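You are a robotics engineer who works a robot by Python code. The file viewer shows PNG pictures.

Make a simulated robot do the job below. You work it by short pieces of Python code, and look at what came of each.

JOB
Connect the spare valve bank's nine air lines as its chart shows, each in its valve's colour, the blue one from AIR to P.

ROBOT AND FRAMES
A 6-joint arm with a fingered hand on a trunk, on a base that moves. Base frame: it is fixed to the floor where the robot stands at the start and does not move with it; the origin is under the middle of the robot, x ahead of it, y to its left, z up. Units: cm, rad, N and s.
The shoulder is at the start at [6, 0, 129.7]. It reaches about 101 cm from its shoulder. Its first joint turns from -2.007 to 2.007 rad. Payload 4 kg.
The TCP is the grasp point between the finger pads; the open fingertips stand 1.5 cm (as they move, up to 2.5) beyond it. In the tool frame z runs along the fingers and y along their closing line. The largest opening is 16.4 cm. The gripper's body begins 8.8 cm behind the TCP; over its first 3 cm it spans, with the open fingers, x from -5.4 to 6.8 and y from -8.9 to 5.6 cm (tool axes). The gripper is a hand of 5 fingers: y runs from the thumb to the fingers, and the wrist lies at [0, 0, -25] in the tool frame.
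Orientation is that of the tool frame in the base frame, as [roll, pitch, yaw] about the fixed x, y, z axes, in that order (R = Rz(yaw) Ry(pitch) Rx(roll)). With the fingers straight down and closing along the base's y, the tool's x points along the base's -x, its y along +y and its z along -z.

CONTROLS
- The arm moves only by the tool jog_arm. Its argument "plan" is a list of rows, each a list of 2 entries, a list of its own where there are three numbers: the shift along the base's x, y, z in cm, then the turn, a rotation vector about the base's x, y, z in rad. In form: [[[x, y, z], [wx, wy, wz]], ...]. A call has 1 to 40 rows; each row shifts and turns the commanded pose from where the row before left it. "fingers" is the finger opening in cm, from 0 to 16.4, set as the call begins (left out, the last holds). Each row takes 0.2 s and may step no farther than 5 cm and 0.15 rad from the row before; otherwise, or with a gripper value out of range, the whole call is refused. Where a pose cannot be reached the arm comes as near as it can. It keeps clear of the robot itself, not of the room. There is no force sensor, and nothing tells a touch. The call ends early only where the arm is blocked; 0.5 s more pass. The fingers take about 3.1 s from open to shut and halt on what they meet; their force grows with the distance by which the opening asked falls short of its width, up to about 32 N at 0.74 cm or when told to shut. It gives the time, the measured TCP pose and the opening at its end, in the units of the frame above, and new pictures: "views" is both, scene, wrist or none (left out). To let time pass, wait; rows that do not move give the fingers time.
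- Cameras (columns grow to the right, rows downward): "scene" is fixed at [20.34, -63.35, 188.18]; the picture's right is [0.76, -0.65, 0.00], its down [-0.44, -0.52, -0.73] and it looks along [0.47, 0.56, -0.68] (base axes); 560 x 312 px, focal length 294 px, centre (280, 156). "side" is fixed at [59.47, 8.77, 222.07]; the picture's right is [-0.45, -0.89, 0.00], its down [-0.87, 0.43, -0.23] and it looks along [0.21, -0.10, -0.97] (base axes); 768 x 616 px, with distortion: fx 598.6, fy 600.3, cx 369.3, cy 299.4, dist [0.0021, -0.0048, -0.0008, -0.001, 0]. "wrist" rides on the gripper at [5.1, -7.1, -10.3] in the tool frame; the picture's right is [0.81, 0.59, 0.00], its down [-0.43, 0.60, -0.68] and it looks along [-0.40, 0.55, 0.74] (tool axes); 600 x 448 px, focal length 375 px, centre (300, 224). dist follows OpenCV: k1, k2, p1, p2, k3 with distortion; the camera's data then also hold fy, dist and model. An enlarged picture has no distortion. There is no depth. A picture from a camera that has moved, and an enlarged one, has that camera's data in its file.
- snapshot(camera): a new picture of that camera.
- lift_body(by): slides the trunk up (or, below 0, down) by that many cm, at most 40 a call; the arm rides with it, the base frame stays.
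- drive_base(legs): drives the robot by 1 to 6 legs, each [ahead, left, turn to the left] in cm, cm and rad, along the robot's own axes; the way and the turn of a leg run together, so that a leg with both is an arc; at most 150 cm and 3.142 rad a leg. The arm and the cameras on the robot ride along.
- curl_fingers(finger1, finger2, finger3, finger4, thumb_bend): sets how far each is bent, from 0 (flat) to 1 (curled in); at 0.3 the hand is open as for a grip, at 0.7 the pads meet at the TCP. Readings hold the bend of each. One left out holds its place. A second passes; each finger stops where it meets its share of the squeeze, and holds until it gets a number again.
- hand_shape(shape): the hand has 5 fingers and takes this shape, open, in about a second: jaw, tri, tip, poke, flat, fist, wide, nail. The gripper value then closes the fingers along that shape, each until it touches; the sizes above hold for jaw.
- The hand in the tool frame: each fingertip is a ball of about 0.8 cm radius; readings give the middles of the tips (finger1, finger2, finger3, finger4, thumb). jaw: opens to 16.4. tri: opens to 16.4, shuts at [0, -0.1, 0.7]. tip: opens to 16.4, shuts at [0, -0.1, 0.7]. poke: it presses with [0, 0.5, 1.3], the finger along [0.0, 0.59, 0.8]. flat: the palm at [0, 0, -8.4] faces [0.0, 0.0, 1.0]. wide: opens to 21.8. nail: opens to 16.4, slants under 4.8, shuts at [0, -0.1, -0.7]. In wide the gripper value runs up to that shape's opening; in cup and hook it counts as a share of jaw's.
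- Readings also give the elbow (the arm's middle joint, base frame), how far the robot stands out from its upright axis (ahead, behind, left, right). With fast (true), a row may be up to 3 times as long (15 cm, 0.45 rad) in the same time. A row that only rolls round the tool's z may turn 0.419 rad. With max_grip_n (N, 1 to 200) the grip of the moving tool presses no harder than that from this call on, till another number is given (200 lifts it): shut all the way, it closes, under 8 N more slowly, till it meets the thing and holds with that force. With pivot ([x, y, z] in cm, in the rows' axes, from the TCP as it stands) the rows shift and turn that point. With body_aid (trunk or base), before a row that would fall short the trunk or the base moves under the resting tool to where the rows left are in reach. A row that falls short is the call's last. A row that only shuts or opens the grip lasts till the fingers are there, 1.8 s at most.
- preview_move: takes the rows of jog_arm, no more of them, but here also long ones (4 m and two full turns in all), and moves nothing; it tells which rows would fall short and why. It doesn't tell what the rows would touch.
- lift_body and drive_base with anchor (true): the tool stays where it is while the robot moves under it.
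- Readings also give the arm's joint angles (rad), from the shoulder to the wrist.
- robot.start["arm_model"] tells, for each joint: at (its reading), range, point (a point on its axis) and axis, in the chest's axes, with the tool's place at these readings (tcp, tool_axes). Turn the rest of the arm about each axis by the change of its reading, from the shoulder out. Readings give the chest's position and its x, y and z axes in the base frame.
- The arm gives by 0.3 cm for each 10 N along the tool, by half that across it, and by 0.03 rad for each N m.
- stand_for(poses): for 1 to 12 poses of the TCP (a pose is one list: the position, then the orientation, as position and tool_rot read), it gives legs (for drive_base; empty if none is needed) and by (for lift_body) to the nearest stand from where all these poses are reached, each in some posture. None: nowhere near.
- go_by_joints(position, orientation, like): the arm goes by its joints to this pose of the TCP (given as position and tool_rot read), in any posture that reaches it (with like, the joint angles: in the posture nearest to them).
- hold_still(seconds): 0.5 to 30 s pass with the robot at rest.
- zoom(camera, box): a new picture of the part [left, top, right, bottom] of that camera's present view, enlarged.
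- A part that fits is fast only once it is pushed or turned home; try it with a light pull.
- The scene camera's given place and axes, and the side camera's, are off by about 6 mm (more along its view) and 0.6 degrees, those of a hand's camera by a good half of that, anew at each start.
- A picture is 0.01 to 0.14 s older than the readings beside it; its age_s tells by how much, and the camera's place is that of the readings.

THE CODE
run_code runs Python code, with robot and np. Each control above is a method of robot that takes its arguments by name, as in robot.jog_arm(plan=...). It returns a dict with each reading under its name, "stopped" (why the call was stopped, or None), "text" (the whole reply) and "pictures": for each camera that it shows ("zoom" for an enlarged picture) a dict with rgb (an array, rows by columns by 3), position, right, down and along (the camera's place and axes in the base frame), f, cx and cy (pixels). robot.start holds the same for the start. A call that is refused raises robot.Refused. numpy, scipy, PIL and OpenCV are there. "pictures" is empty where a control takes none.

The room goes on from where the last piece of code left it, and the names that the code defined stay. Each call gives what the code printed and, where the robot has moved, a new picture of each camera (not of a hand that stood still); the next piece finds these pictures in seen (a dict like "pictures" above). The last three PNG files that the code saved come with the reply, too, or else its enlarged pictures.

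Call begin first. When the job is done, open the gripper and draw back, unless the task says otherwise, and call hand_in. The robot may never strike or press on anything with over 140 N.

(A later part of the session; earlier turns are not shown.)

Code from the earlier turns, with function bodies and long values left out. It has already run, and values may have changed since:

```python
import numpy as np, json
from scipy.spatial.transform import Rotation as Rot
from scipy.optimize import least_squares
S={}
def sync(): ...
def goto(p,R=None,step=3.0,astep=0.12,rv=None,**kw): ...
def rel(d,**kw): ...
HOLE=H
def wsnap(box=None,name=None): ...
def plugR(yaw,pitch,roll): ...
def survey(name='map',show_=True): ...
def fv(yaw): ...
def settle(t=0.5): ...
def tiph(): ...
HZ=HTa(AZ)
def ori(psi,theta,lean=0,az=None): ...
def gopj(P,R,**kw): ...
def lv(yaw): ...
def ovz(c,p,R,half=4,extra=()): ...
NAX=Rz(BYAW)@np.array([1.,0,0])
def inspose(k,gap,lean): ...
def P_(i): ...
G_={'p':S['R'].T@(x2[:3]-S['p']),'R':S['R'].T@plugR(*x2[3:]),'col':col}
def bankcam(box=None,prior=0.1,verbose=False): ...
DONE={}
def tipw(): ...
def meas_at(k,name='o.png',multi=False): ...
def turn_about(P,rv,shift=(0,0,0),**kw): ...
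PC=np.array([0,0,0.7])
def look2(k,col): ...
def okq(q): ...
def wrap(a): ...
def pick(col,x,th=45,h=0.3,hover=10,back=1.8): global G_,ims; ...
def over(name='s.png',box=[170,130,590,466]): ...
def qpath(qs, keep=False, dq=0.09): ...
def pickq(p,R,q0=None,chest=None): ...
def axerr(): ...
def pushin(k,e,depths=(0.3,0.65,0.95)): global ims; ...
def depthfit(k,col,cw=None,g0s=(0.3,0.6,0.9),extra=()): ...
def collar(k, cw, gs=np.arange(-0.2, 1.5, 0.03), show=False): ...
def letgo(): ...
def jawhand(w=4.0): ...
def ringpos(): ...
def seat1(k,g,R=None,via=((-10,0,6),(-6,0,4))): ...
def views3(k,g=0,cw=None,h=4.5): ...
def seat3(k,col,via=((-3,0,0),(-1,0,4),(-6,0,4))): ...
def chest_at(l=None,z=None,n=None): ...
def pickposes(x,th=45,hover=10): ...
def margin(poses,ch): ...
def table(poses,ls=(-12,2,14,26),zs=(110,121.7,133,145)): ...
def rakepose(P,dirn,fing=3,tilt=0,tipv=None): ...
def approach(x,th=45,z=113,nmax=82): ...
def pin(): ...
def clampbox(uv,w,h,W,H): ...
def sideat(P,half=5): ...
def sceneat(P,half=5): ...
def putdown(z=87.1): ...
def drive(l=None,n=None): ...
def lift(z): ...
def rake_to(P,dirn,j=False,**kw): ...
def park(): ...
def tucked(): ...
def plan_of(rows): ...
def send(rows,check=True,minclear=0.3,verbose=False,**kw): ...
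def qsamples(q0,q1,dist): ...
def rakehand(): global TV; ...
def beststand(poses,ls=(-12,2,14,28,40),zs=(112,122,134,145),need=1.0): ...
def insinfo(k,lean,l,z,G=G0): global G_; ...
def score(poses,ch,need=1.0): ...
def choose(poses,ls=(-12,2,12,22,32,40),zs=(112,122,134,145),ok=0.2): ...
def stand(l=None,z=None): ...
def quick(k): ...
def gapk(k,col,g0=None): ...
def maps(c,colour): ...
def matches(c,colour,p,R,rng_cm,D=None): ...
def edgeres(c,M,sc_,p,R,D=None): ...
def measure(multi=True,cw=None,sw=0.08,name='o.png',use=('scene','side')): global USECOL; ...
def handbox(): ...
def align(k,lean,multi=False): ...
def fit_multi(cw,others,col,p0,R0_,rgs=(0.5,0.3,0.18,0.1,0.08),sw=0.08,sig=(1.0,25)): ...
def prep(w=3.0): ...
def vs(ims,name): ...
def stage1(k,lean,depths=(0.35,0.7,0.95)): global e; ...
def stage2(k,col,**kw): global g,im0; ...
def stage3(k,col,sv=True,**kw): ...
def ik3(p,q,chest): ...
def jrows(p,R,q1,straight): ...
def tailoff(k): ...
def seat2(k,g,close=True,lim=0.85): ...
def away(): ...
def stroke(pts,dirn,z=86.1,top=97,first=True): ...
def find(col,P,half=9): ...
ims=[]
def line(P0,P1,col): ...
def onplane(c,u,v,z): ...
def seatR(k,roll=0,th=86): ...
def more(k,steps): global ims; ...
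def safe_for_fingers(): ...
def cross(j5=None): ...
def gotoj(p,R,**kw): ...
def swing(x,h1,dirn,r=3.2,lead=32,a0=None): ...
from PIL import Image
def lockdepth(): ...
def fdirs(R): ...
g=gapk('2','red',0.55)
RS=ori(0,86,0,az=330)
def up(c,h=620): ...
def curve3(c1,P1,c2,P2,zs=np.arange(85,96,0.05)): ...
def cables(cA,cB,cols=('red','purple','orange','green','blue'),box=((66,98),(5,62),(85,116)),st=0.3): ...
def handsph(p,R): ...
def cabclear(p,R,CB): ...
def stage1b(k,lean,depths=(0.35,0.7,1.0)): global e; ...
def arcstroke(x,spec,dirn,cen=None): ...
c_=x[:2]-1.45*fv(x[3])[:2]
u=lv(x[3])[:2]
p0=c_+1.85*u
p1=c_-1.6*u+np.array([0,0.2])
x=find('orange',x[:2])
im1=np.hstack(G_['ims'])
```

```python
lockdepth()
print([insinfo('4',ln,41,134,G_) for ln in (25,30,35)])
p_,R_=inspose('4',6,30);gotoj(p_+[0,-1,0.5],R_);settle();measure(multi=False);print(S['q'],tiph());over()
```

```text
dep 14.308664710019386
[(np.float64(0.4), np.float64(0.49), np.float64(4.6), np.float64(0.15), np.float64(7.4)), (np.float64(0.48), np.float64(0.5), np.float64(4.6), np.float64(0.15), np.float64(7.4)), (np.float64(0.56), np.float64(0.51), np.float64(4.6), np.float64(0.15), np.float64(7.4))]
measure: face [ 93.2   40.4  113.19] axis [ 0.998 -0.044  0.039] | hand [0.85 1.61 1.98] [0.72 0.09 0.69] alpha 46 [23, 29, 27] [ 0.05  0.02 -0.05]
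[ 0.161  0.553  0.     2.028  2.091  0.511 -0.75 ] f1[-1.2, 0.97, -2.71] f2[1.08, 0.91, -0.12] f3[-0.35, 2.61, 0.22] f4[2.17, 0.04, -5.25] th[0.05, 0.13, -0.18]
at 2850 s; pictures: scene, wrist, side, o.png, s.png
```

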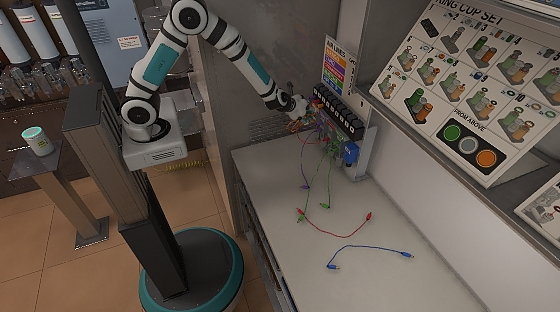

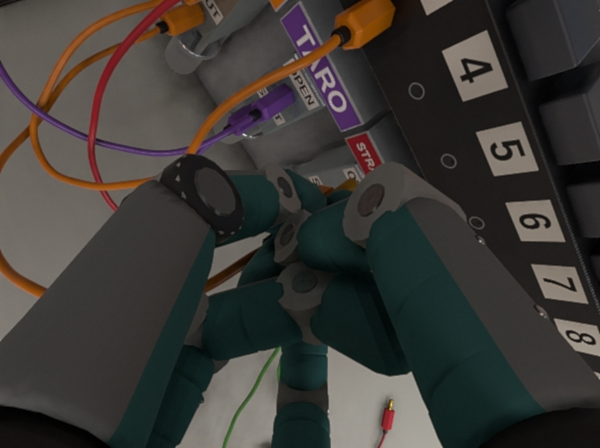

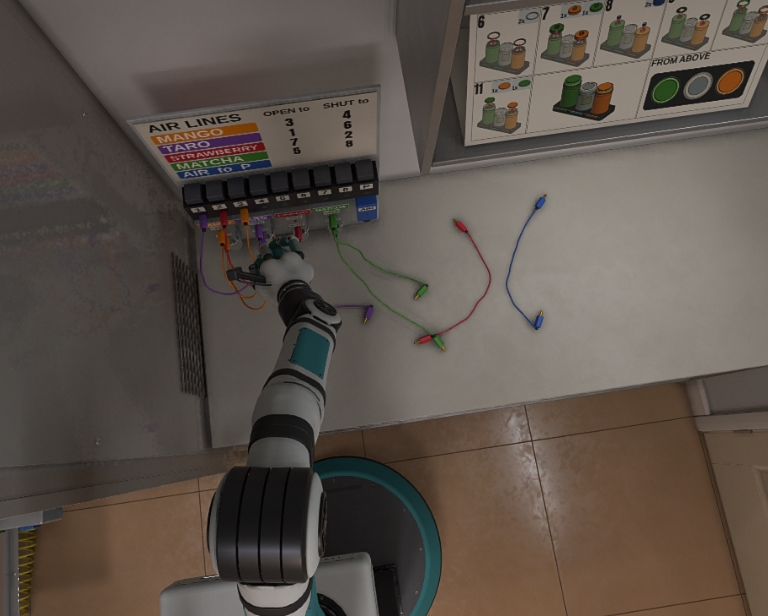

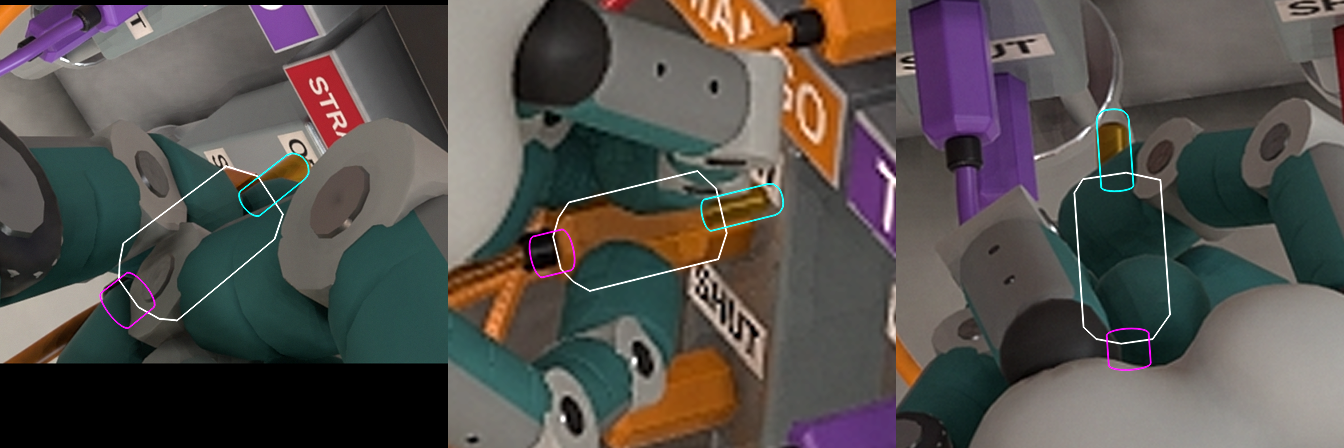

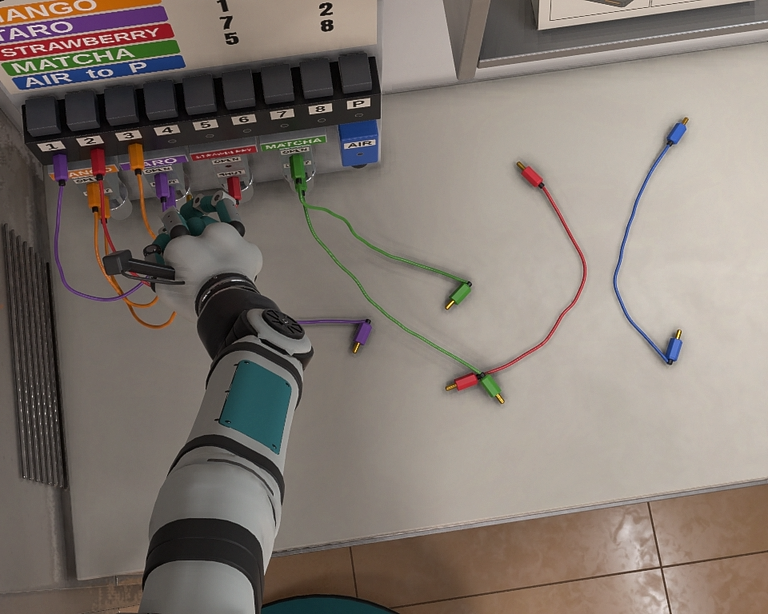

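```python
G_['dep']=None
p_,R_=inspose('4',3,30);gotoj(p_,R_);settle()
e=meas_at('4',multi=True);print(axerr().round(1),tiph())
```

```text
holes ['4'] [-0.1  -0.01 -0.1 ] 0.2
measure: face [ 96.09  41.45 112.8 ] axis [ 0.993  0.03  -0.117] | hand [1.   1.6  1.81] [0.61 0.1  0.79] alpha 38 [28, 49, 37] [-0.06 -0.01 -0.02]
  tip-hole [-3.27 -0.04 -0.22]
[ 0.  -6.7 -1.5] f1[-1.2, 0.97, -2.71] f2[1.08, 0.91, -0.12] f3[-0.35, 2.61, 0.22] f4[2.17, 0.04, -5.25] th[0.1, 0.19, -0.24]
at 2851 s; pictures: scene, wrist, side, o.png
```

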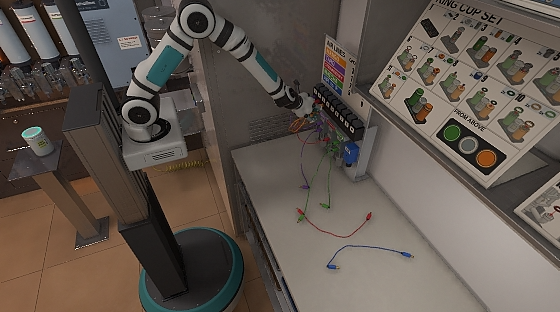

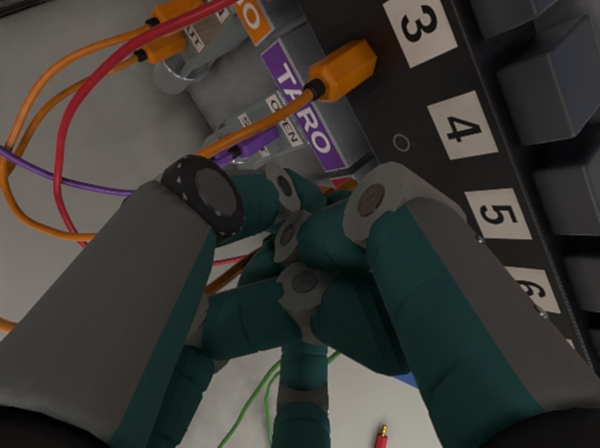

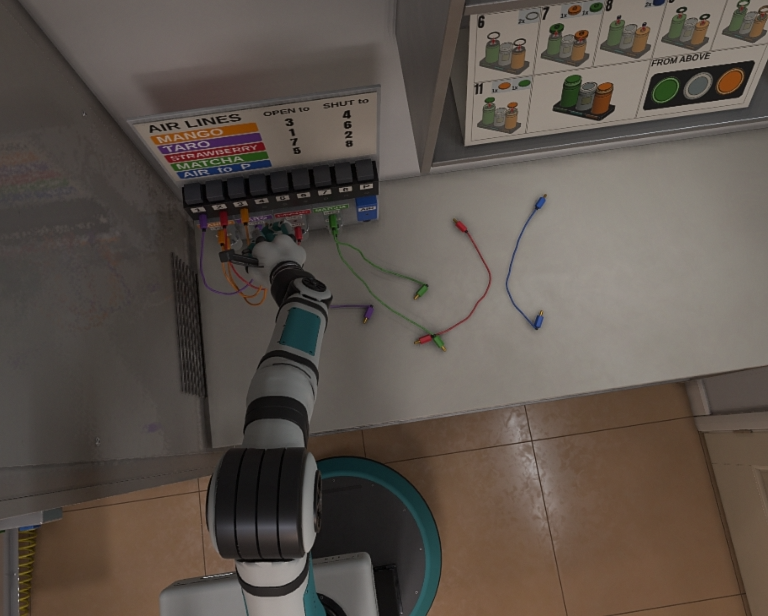

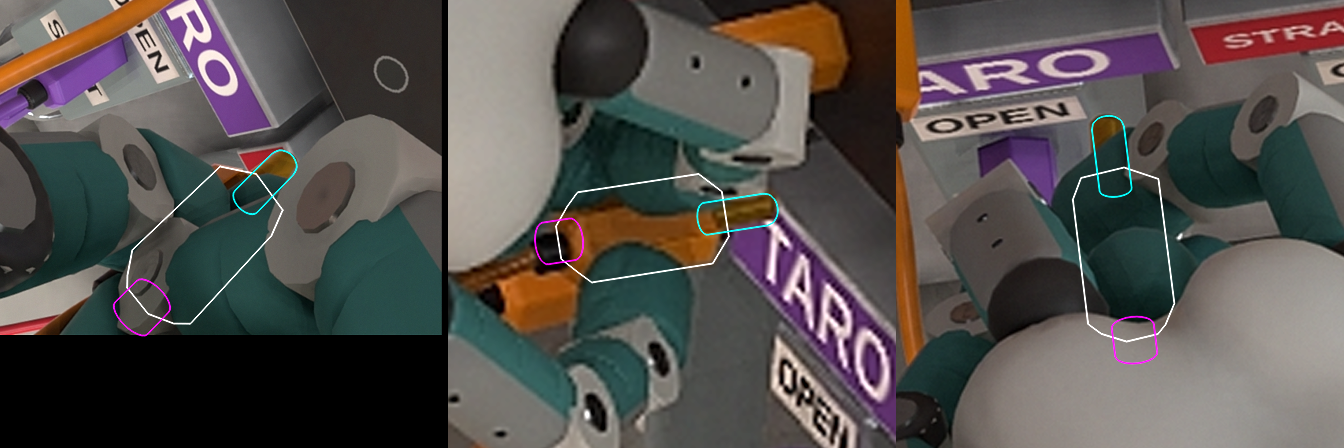

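```python
def setaxis(ah):
    a=HZ@np.array(ah,float);a/=np.linalg.norm(a);a0=G_['R'][:,0];tip=G_['p']+1.2*a0
    G_['R']=Rot.from_rotvec(np.cross(a0,a)).as_matrix()@G_['R'];G_['p']=tip-1.2*G_['R'][:,0]
setaxis([0.675,0.10,0.73]);lockdepth()
e=meas_at('4');print(axerr().round(1));im1=np.hstack(G_['ims'])
turn_about(tipw(),np.radians(axerr())*0.8,shift=[-1.4-e[0],-e[1],-e[2]],step=1.0,astep=0.04);settle()
e=meas_at('4');print(axerr().round(1),tiph())
vs([im1[50:400],np.hstack(G_['ims'])[50:400]],'o.png')
```

```text
dep 14.153219886662416
holes ['4'] [-0.1 -0.  -0.1] 0.2
measure: face [ 96.1   41.52 112.71] axis [ 0.999 -0.026 -0.033] | hand [0.92 1.6  1.87] [0.68 0.12 0.72] alpha 44 [27, 44, 30] [-0.05  0.03 -0.02]
  tip-hole [-3.25 -0.04 -0.2 ]
[ 0.  -1.9  1.7]
no holes
measure: face [ 97.97  41.46 112.93] axis [ 1.    -0.027  0.001] | hand [0.89 1.58 1.88] [0.7  0.14 0.7 ] alpha 45 [31, 49, 29] [-0.06  0.04 -0.05]
  tip-hole [-1.38 -0.11  0.08]
[-0.   0.1  1.7] f1[-1.2, 0.97, -2.71] f2[1.08, 0.91, -0.12] f3[-0.47, 2.57, 0.22] f4[2.17, 0.04, -5.25] th[-0.02, 0.12, -0.08]
at 2853 s; pictures: scene, wrist, side, o.png
```

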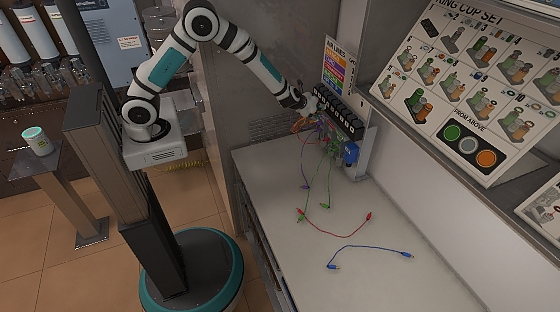

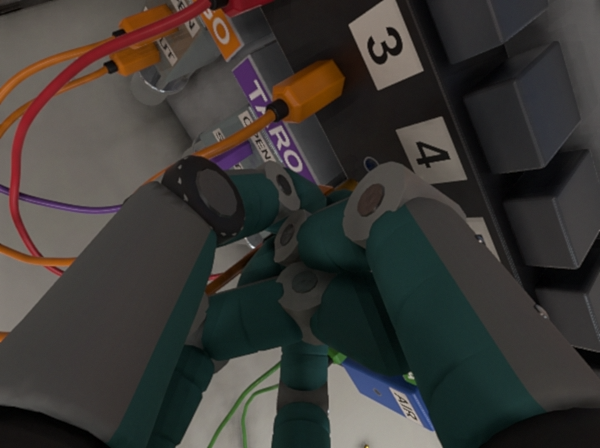

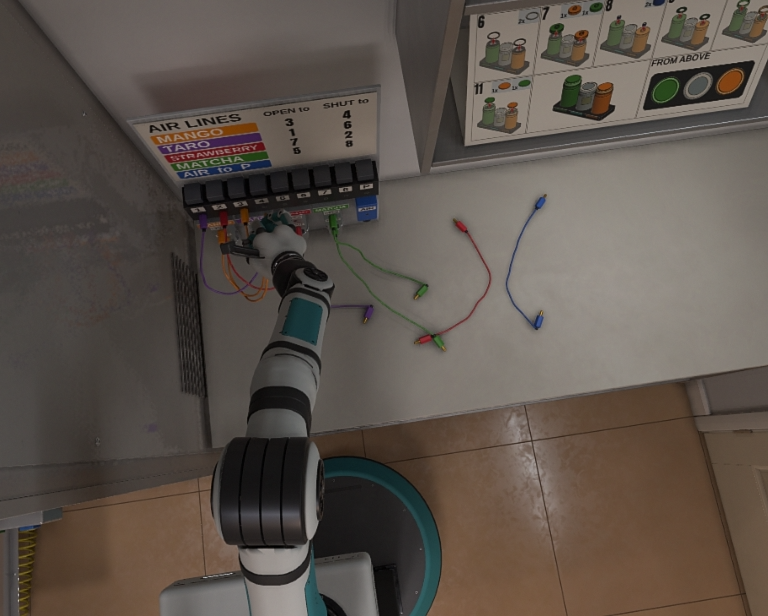

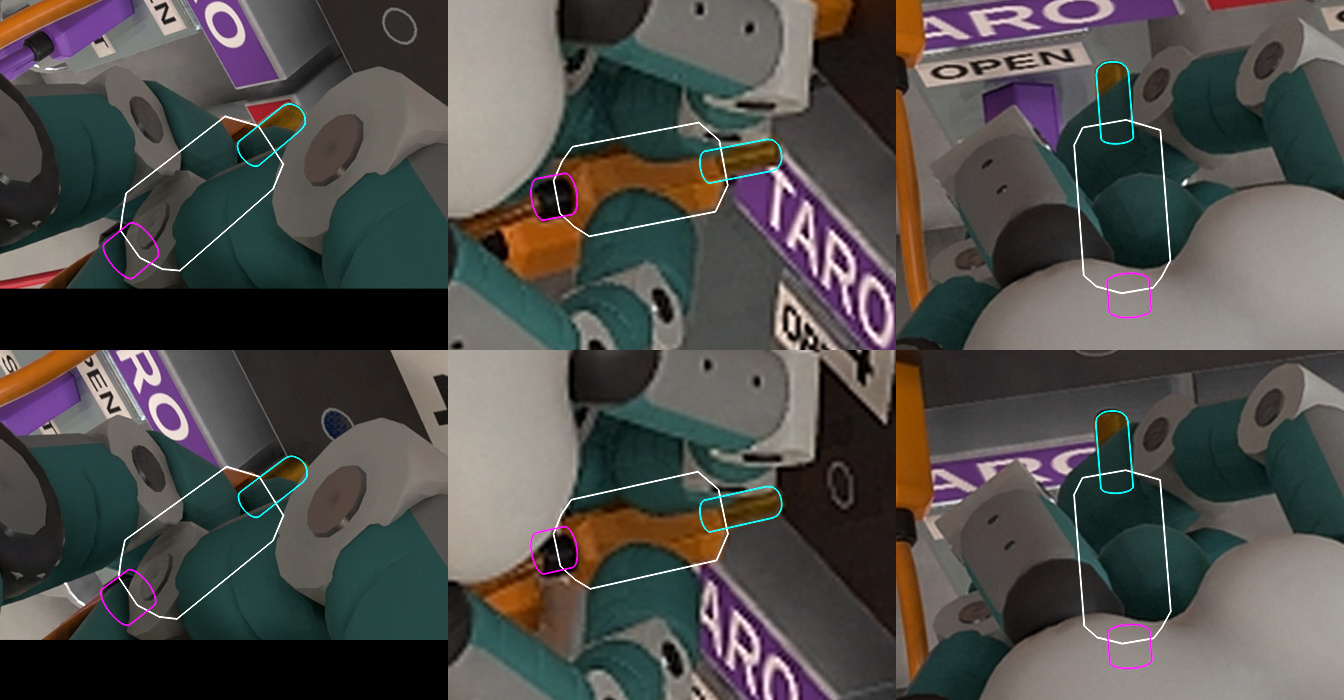

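```python
turn_about(tipw(),np.radians(axerr())*0.5,shift=[-0.5-e[0],-e[1],-e[2]],step=0.5,astep=0.03);settle()
e=meas_at('4');print(axerr().round(1));im0=np.hstack(G_['ims']);Image.fromarray(im0).save('o.png')
assert np.abs(e[1:]).max()<0.2
pushin('4',e,depths=(0.35,0.7,1.0));vs([im0[80:380],np.hstack([ims[0][300:],ims[1][300:],ims[-1][300:]])],'o.png')
```

```text
no holes
measure: face [ 98.87  41.46 112.81] axis [ 1.    -0.012  0.   ] | hand [0.87 1.58 1.88] [0.7  0.14 0.7 ] alpha 45 [16, 39, 20] [-0.08 -0.08 -0.1 ]
  tip-hole [-0.49 -0.09 -0.05]
[-0.   0.   0.9]
  hand depth [0.35 0.06 0.17] dev [-0.16 -0.02 -0.11] f2[1.12, 0.75, -0.04] f3[-0.44, 2.54, 0.18] f4[2 5] th[0.06, 0.26, -0.05]
  hand depth [0.62 0.11 0.17] dev [-0.23  0.03 -0.11] f2[1.09, 0.78, -0.12] f3[-0.58, 2.44, 0.2] f4[2. 5] th[0.06, 0.26, -0.05]
  hand depth [0.87 0.12 0.18] dev [-0.28  0.04 -0.1 ] f2[1.09, 0.78, -0.12] f3[-0.58, 2.44, 0.2] f4[2. 5] th[-0.01, 0.2, -0.24]
at 2859 s; pictures: scene, wrist, side, o.png
```

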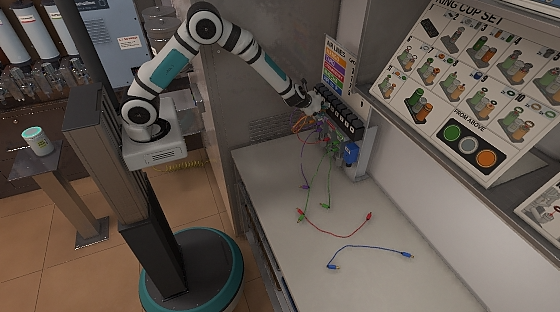

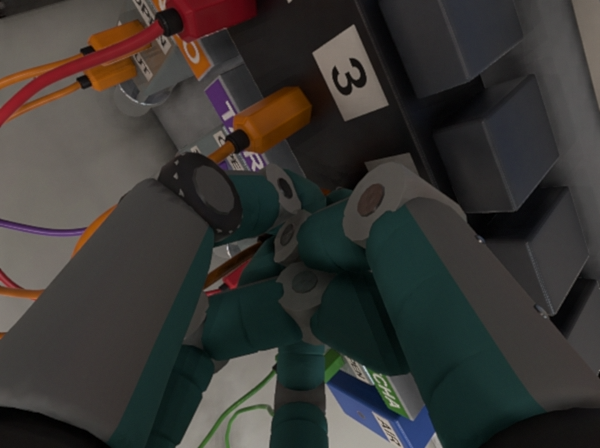

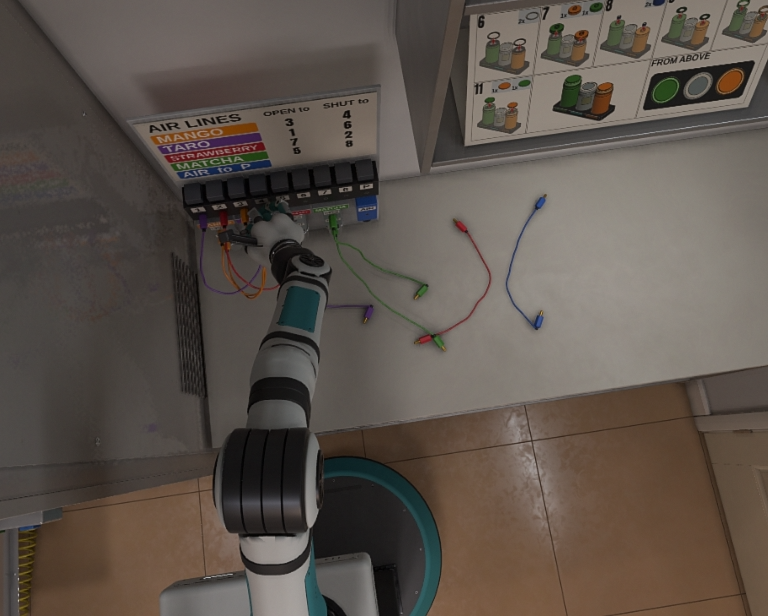

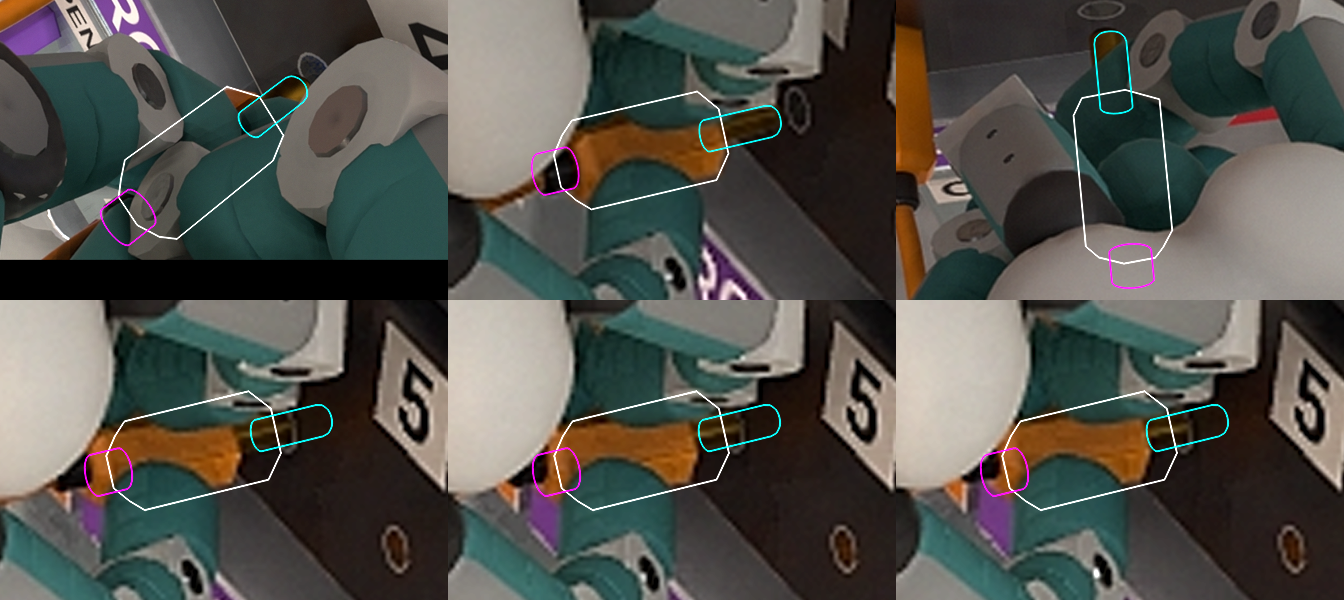

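```python
k='4';P=HOLE[k]-2*NAX
cs=[sceneat(P,3),sideat(P,3)];cw=wsnap([205,110,425,274])
USECOL=False
un_=lambda v:(HOLE[k]-v[0]*plugR(v[1],v[2],0)[:,0],plugR(v[1],v[2],v[3]))
res=[]
for y0,p0 in ((0,0),(5,0),(-5,0),(0,5),(0,-5),(5,5),(5,-5)):
  for roll in (0,20,40):
    v=np.array([1.05,y0,p0,roll],float)
    for rg in (0.3,0.18,0.1):
        p,R=un_(v);Ms=[matches(c,'orange',p,R,rg) for c in cs[:1]]
        f=lambda v:np.concatenate([edgeres(c,M,s_,*un_(v))/0.03 for c,(M,s_) in zip(cs,Ms) if len(M)]+[v[1:3]/8.0,[(v[3]-roll)/15]])
        so=least_squares(f,v,loss='cauchy',f_scale=rg/0.1,max_nfev=25);v=so.x
    res.append((int((np.abs(so.fun[:-3])<1).sum()),v))
res.sort(key=lambda r:-r[0]);[print(r[0],r[1].round(2),un_(r[1])[1][:,0].round(2)) for r in res[:5]]
p,R=un_(res[0][1])
top=np.hstack([np.clip(ovz(c,p,R)*1.8,0,255).astype('u1') for c in [cw]+cs])
p1=HOLE[k]-1.05*NAX
bot=np.hstack([np.clip(ovz(c,p1,plugR(0,0,res[0][1][3]))*1.8,0,255).astype('u1') for c in [cw]+cs])
vs([top[50:400],bot[50:400]],'o.png')
```

```text
38 [  1.54  16.78 -13.5   35.47] [ 0.93  0.28 -0.23]
38 [  1.53  16.43 -13.27  35.14] [ 0.93  0.28 -0.23]
37 [  1.53  16.51 -13.31  35.25] [ 0.93  0.28 -0.23]
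37 [  1.54  16.58 -13.37  34.91] [ 0.93  0.28 -0.23]
37 [  1.56  17.25 -13.91  34.48] [ 0.93  0.29 -0.24]
at 2859 s; pictures: o.png
```

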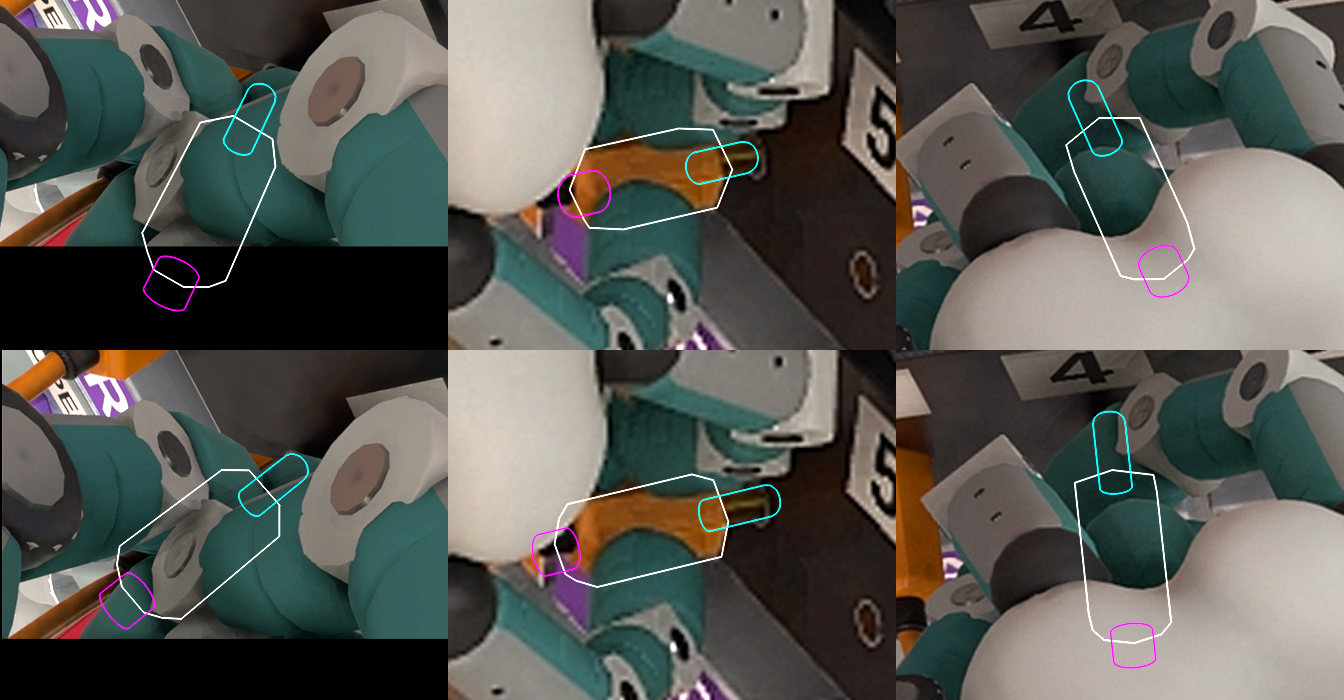

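```python
rows=[]
for gp,yw,pt in ((1.05,-5,0),(1.05,-6,2),(1.0,-4,-2)):
    p,R=un_([gp,yw,pt,30]);print(R[:,0].round(3))
    rows.append(np.hstack([np.clip(ovz(c,p,R)*2.0,0,255).astype('u1') for c in [cw]+cs])[90:340])
vs(rows,'o.png')
```

```text
[ 0.996 -0.087  0.   ]
[ 0.994 -0.104  0.035]
[ 0.997 -0.07  -0.035]
at 2859 s; pictures: o.png
```

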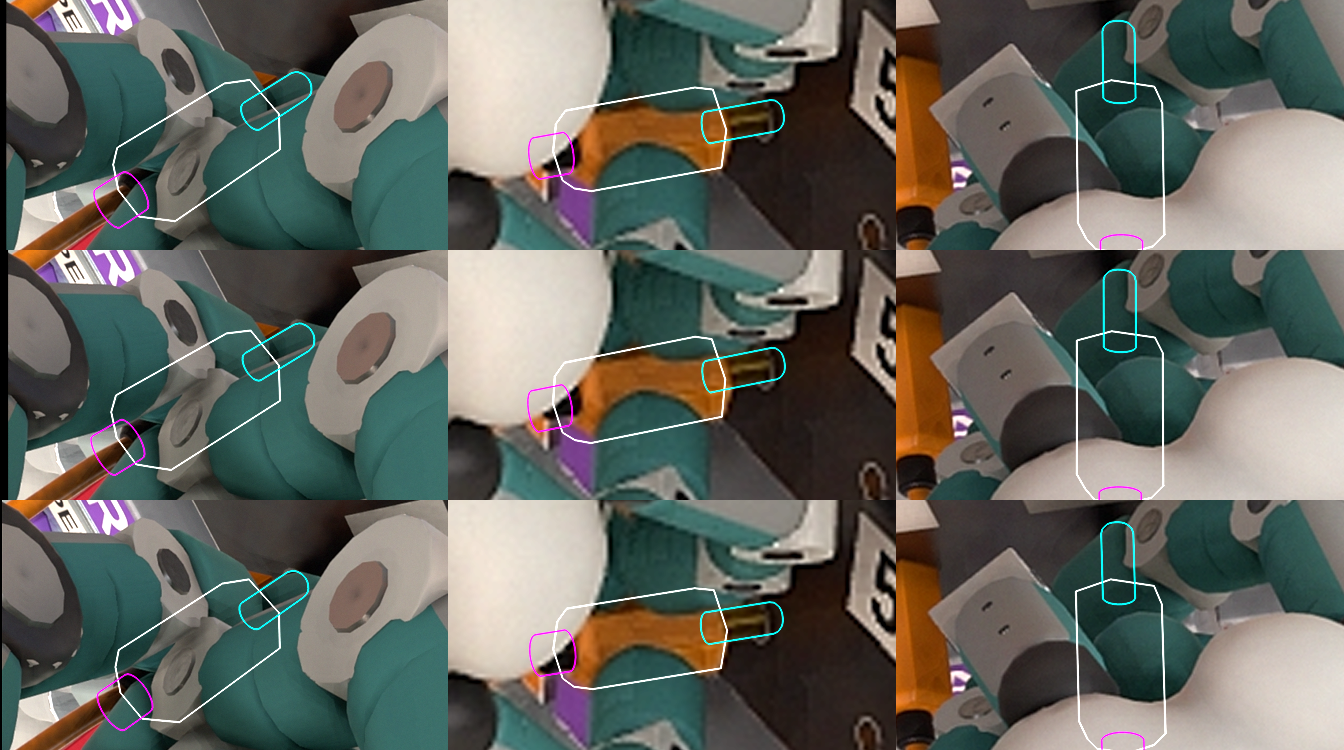

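```python
def quick2(k,col):
    P=HOLE[k]-0.55*NAX;cw=wsnap([205,110,425,274]);R=plugR(0,0,30)
    print('dev',(cw['tp']-S['cp']).round(2),tiph()[22:68],tiph()[-24:])
    return np.hstack([np.clip(ovz(c,P,R)*2.0,0,255).astype('u1') for c in [cw,sceneat(P,3)]])[90:340]
rows=[]
for s in ([-0.2,-0.15,0],[0,-0.2,0],[0.2,0,0],[0.2,0,0]):
    rel(s,step=0.15);settle();rows.append(quick2('4','orange'))
vs([np.hstack(rows[:2]),np.hstack(rows[2:])],'o.png')
```

```text
dev [-0.19  0.04 -0.12] f2[1.09, 0.78, -0.12] f3[-0.51, 2.42, 0.17] f4 25] th[0.1, 0.21, -0.12]
dev [-0.35  0.09 -0.35] f2[1.09, 0.78, -0.12] f3[-0.39, 2.53, 0.13] f4 5] th[0.08, 0.19, -0.24]
dev [-0.21 -0.01 -0.18] f2[1.11, 0.88, -0.02] f3[-0.47, 2.56, 0.21] f4 25] th[0.16, 0.3, -0.18]
dev [-0.28  0.03 -0.19] f2[1.11, 0.88, -0.02] f3[-0.47, 2.56, 0.21] f4 5] th[0.09, 0.15, -0.21]
at 2865 s; pictures: scene, wrist, side, o.png
```

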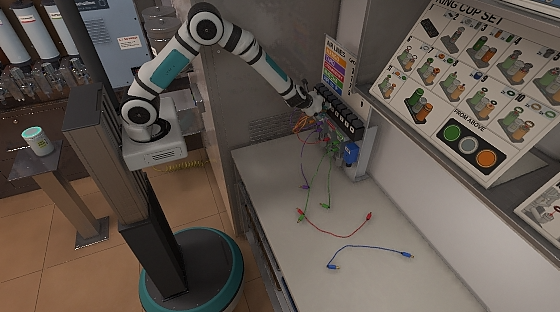

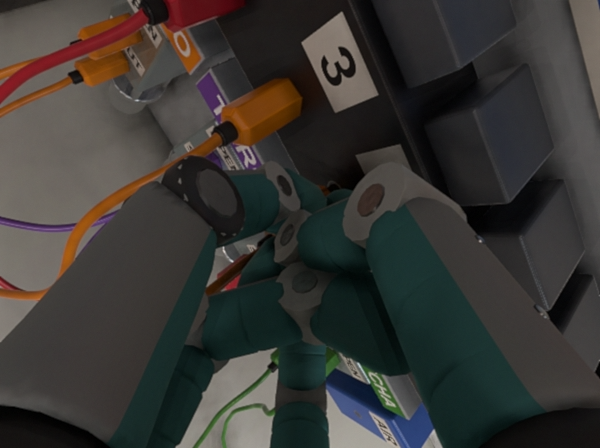

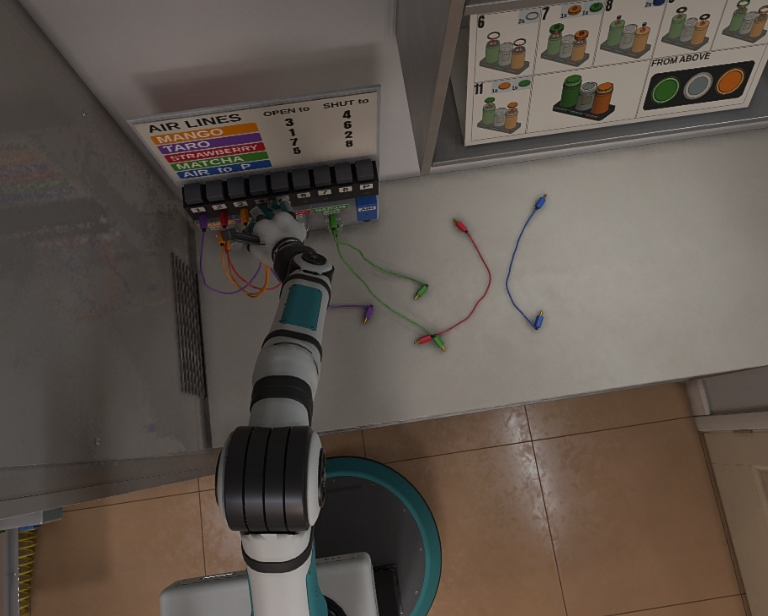

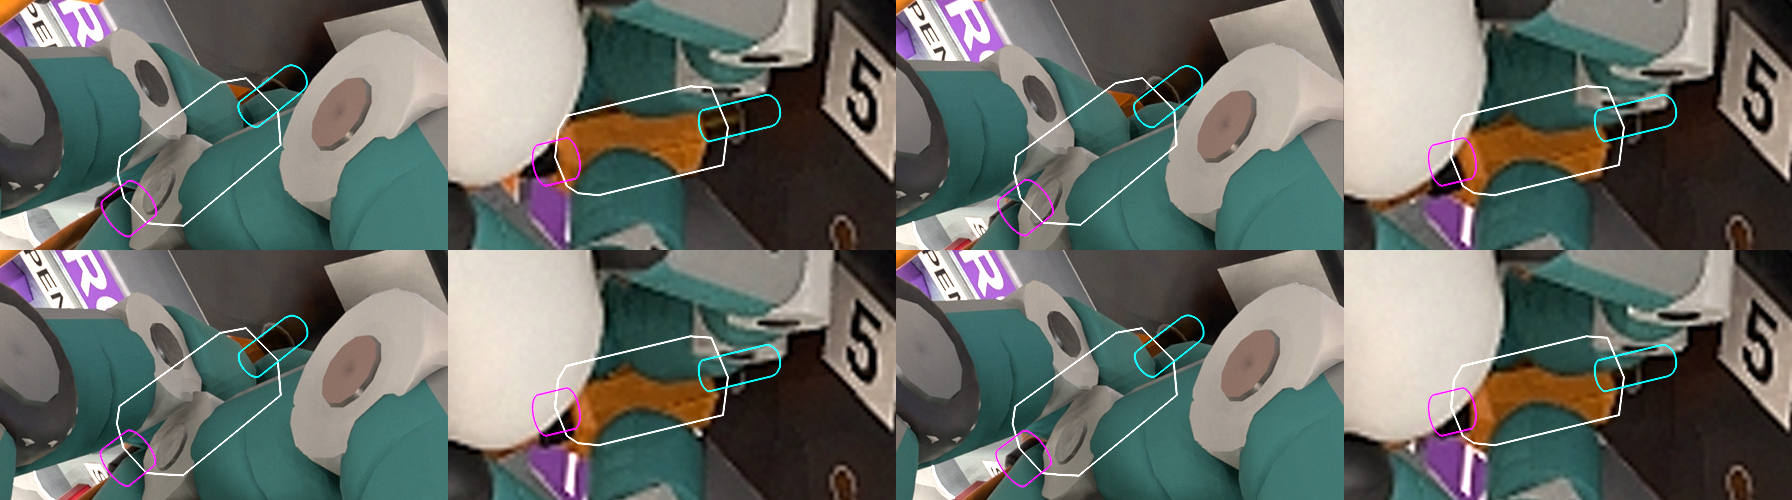

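```python
rows=[]
for s in ([0.05,0.05,0.12],[0.15,0,0]):
    rel(s,step=0.15);settle();rows.append(quick2('4','orange'))
vs([np.hstack(rows[:2])],'o.png')
```

```text
dev [-0.26  0.03 -0.19] f2[1.05, 0.8, -0.1] f3[-0.48, 2.45, 0.19] f4[2 5] th[0.07, 0.17, -0.18]
dev [-0.24  0.02 -0.11] f2[1.09, 0.79, -0.13] f3[-0.59, 2.3, 0.21] f4[ 5] th[0.07, 0.17, -0.18]
at 2867 s; pictures: scene, wrist, side, o.png
```

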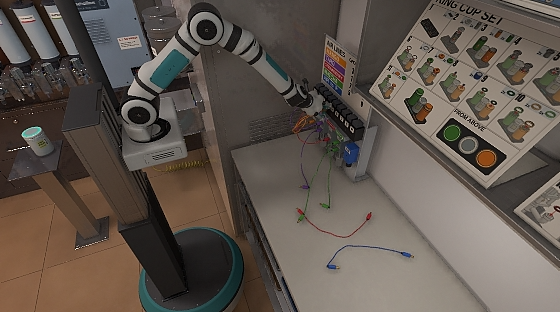

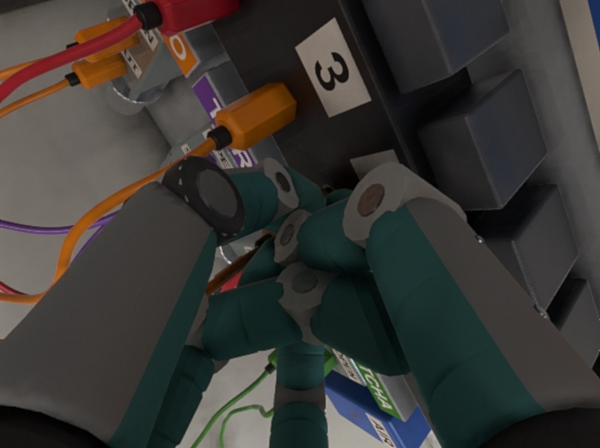

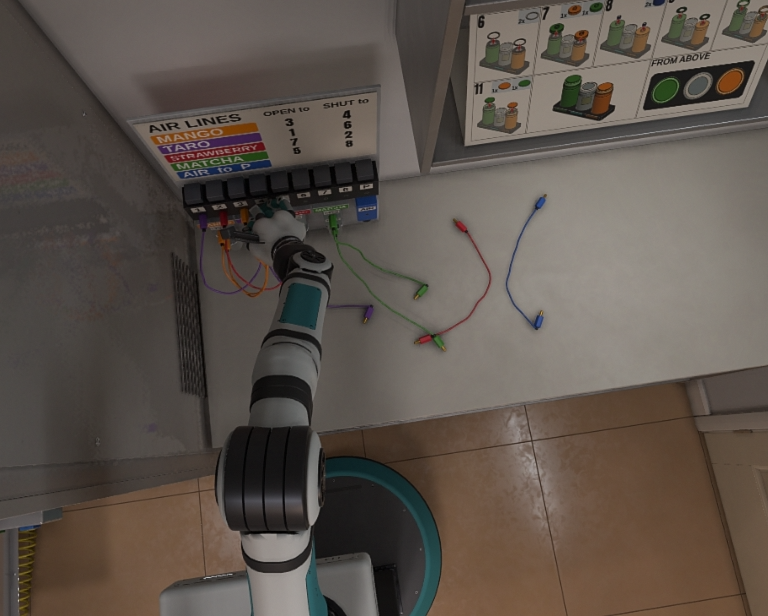

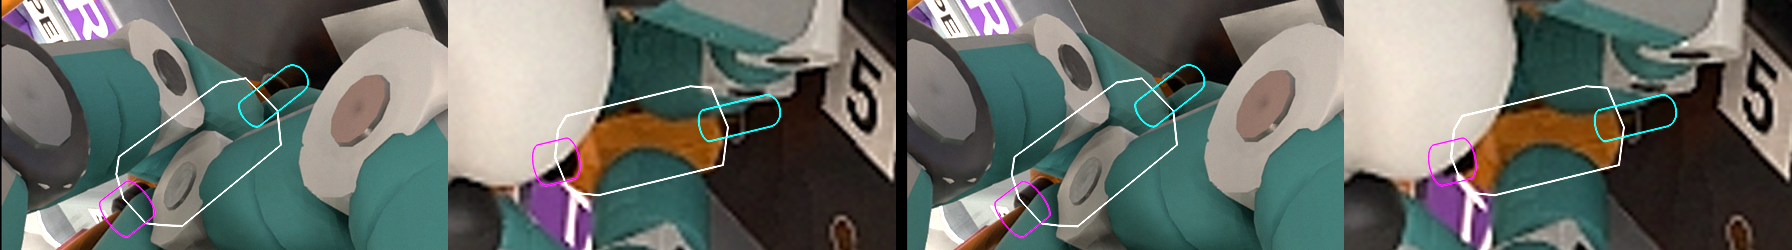

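```python
stage2('4','orange',R=RS)
```

```text
f1[-1.2, 0.97, -2.71] f2[1.39, 0.96, -0.05] f3[-0.8, 2.78, 0.41] f4[2.17, 0.04, -5.25] th[-0.55, -1.7, 0.45] [-0.44  0.07 -0.39]
gap 4 (np.float64(0.59), 82, array([ -0.6,  -1.9, -16.6]))
no holes
ring [-5.76  0.18 -0.47] [-0.037  0.885  0.     2.025  0.082 -1.251  2.059]
at [ 97.59  41.64 112.82] dev [-0.34  0.29 -0.56] [-0.016  0.019 -0.035] q [-0.03  0.9   0.    1.93  0.08 -1.18  2.06] None
no holes
ring [-2.47  0.01 -0.04] [-0.36  0.3  -0.54] f1[2.7, -0.96, 0.55] f2[1.64, 2.18, 0.65] f3[-1.61, 2.23, 0.66] f4[-2.72, -0.87, 0.8] th[-0.11, -2.84, 0.69]
at 2895 s; pictures: scene, wrist, side, o.png
```

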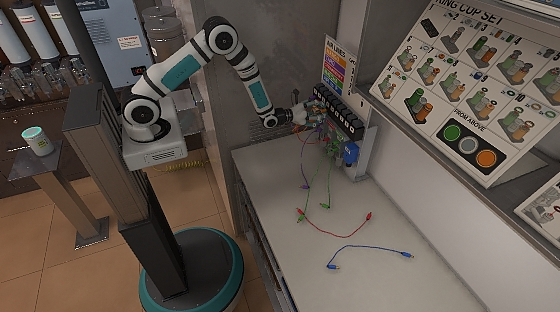

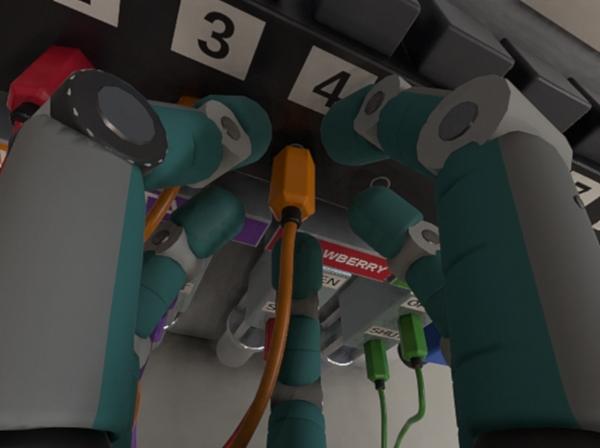

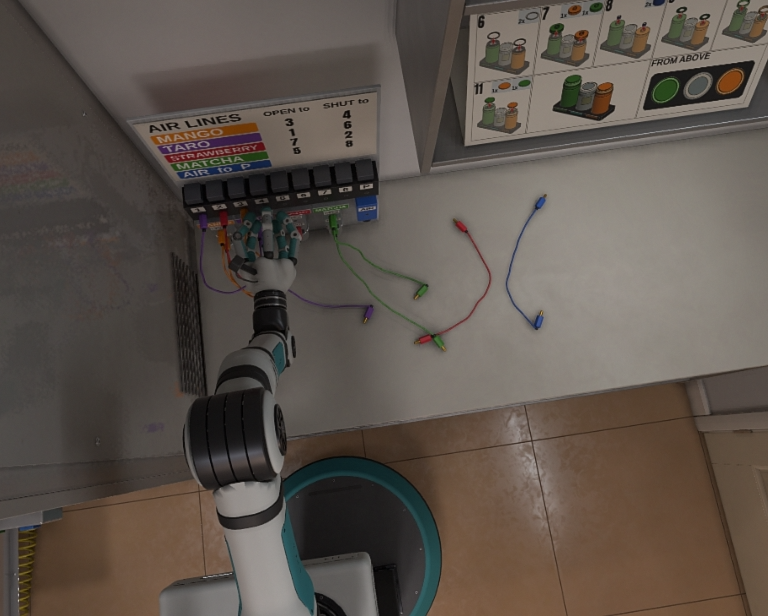

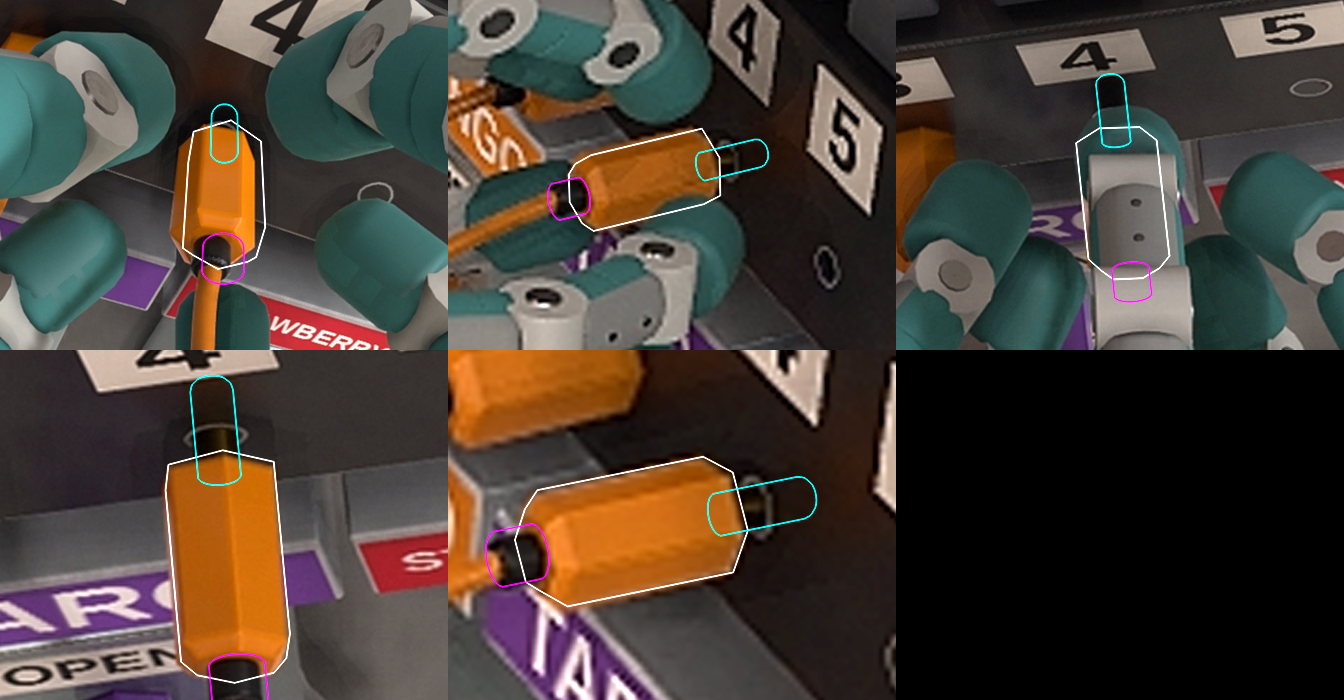

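```python
settle();sync()
c0=S['p']+S['R']@PC
goto(c0-RS@PC,RS,astep=0.02);settle()
cw,sw=bankcam(verbose=True);e=cw['tp']+cw['tR']@PC-HOLE['4'];print(e.round(2),(S['p']-S['cp']).round(2),Rot.from_matrix(S['R']@RS.T).as_rotvec().round(3))
rel([-(g[0]+1.95)-e[0],-e[1],-e[2]]);settle()
stage3('4','orange',sv=False)
if '4' in DONE:
    away();park();out=survey()
```

```text
no holes
[-2.46  0.02  0.05] [0.04 0.03 0.12] [ 0.004 -0.002 -0.002]
closed [1.09 1.15 1.36 1.25 1.04] tail off [-0.21 -0.09]
  now [-0.03 -0.16]
push (moved, give) [(0.02, -0.18), (0.03, -0.37), (0.06, -0.54), (0.21, -0.59), ('w90', 0.25, -0.55), ('w180', 0.26, -0.54), ('w270', 0.26, -0.54), ('w0', 0.21, -0.59), ('w90', 0.28, -0.52), ('w180', 0.19, -0.61), ('w270', 0.25, -0.55), ('w0', 0.15, -0.65), (0.16, -0.65), (0.36, -0.64), ('w90', 0.39, -0.61), ('w180', 0.35, -0.65), ('w270', 0.37, -0.63), ('w0', 0.38, -0.62), ('w90', 0.4, -0.6), ('w180', 0.47, -0.53), ('w270', 0.48, -0.52), ('w0', 0.45, -0.55), (0.47, -0.53), (0.63, -0.57), (0.63, -0.77), (0.65, -0.95)]
rest 0.58 pulled 0.66 back 0.66
gap 4 (np.float64(-0.04), 88, array([-0.8,  1.7, -5.3]))
dict_keys(['GS', 'GO', 'MS', 'MO', 'TS', 'TO', '1', 'SS', '2', '3', '4'])
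0 blue [ 76.5  -15.23] -28.8 (145, 0.009)
1 blue [104.81 -21.87] -42.8 (139, 0.008)
2 green [85.59 11.86] 128.6 (149, 0.02)
3 green [72.95  8.44] -152.7 (160, 0.012)
4 purple [81.9  24.63] 148.1 (148, 0.012)
5 red [74.77 13.26] 102.5 (160, 0.014)
6 red [101.77  -0.28] 34.8 (156, 0.012)
at 2944 s; pictures: scene, wrist, side, o.png, map.png
```

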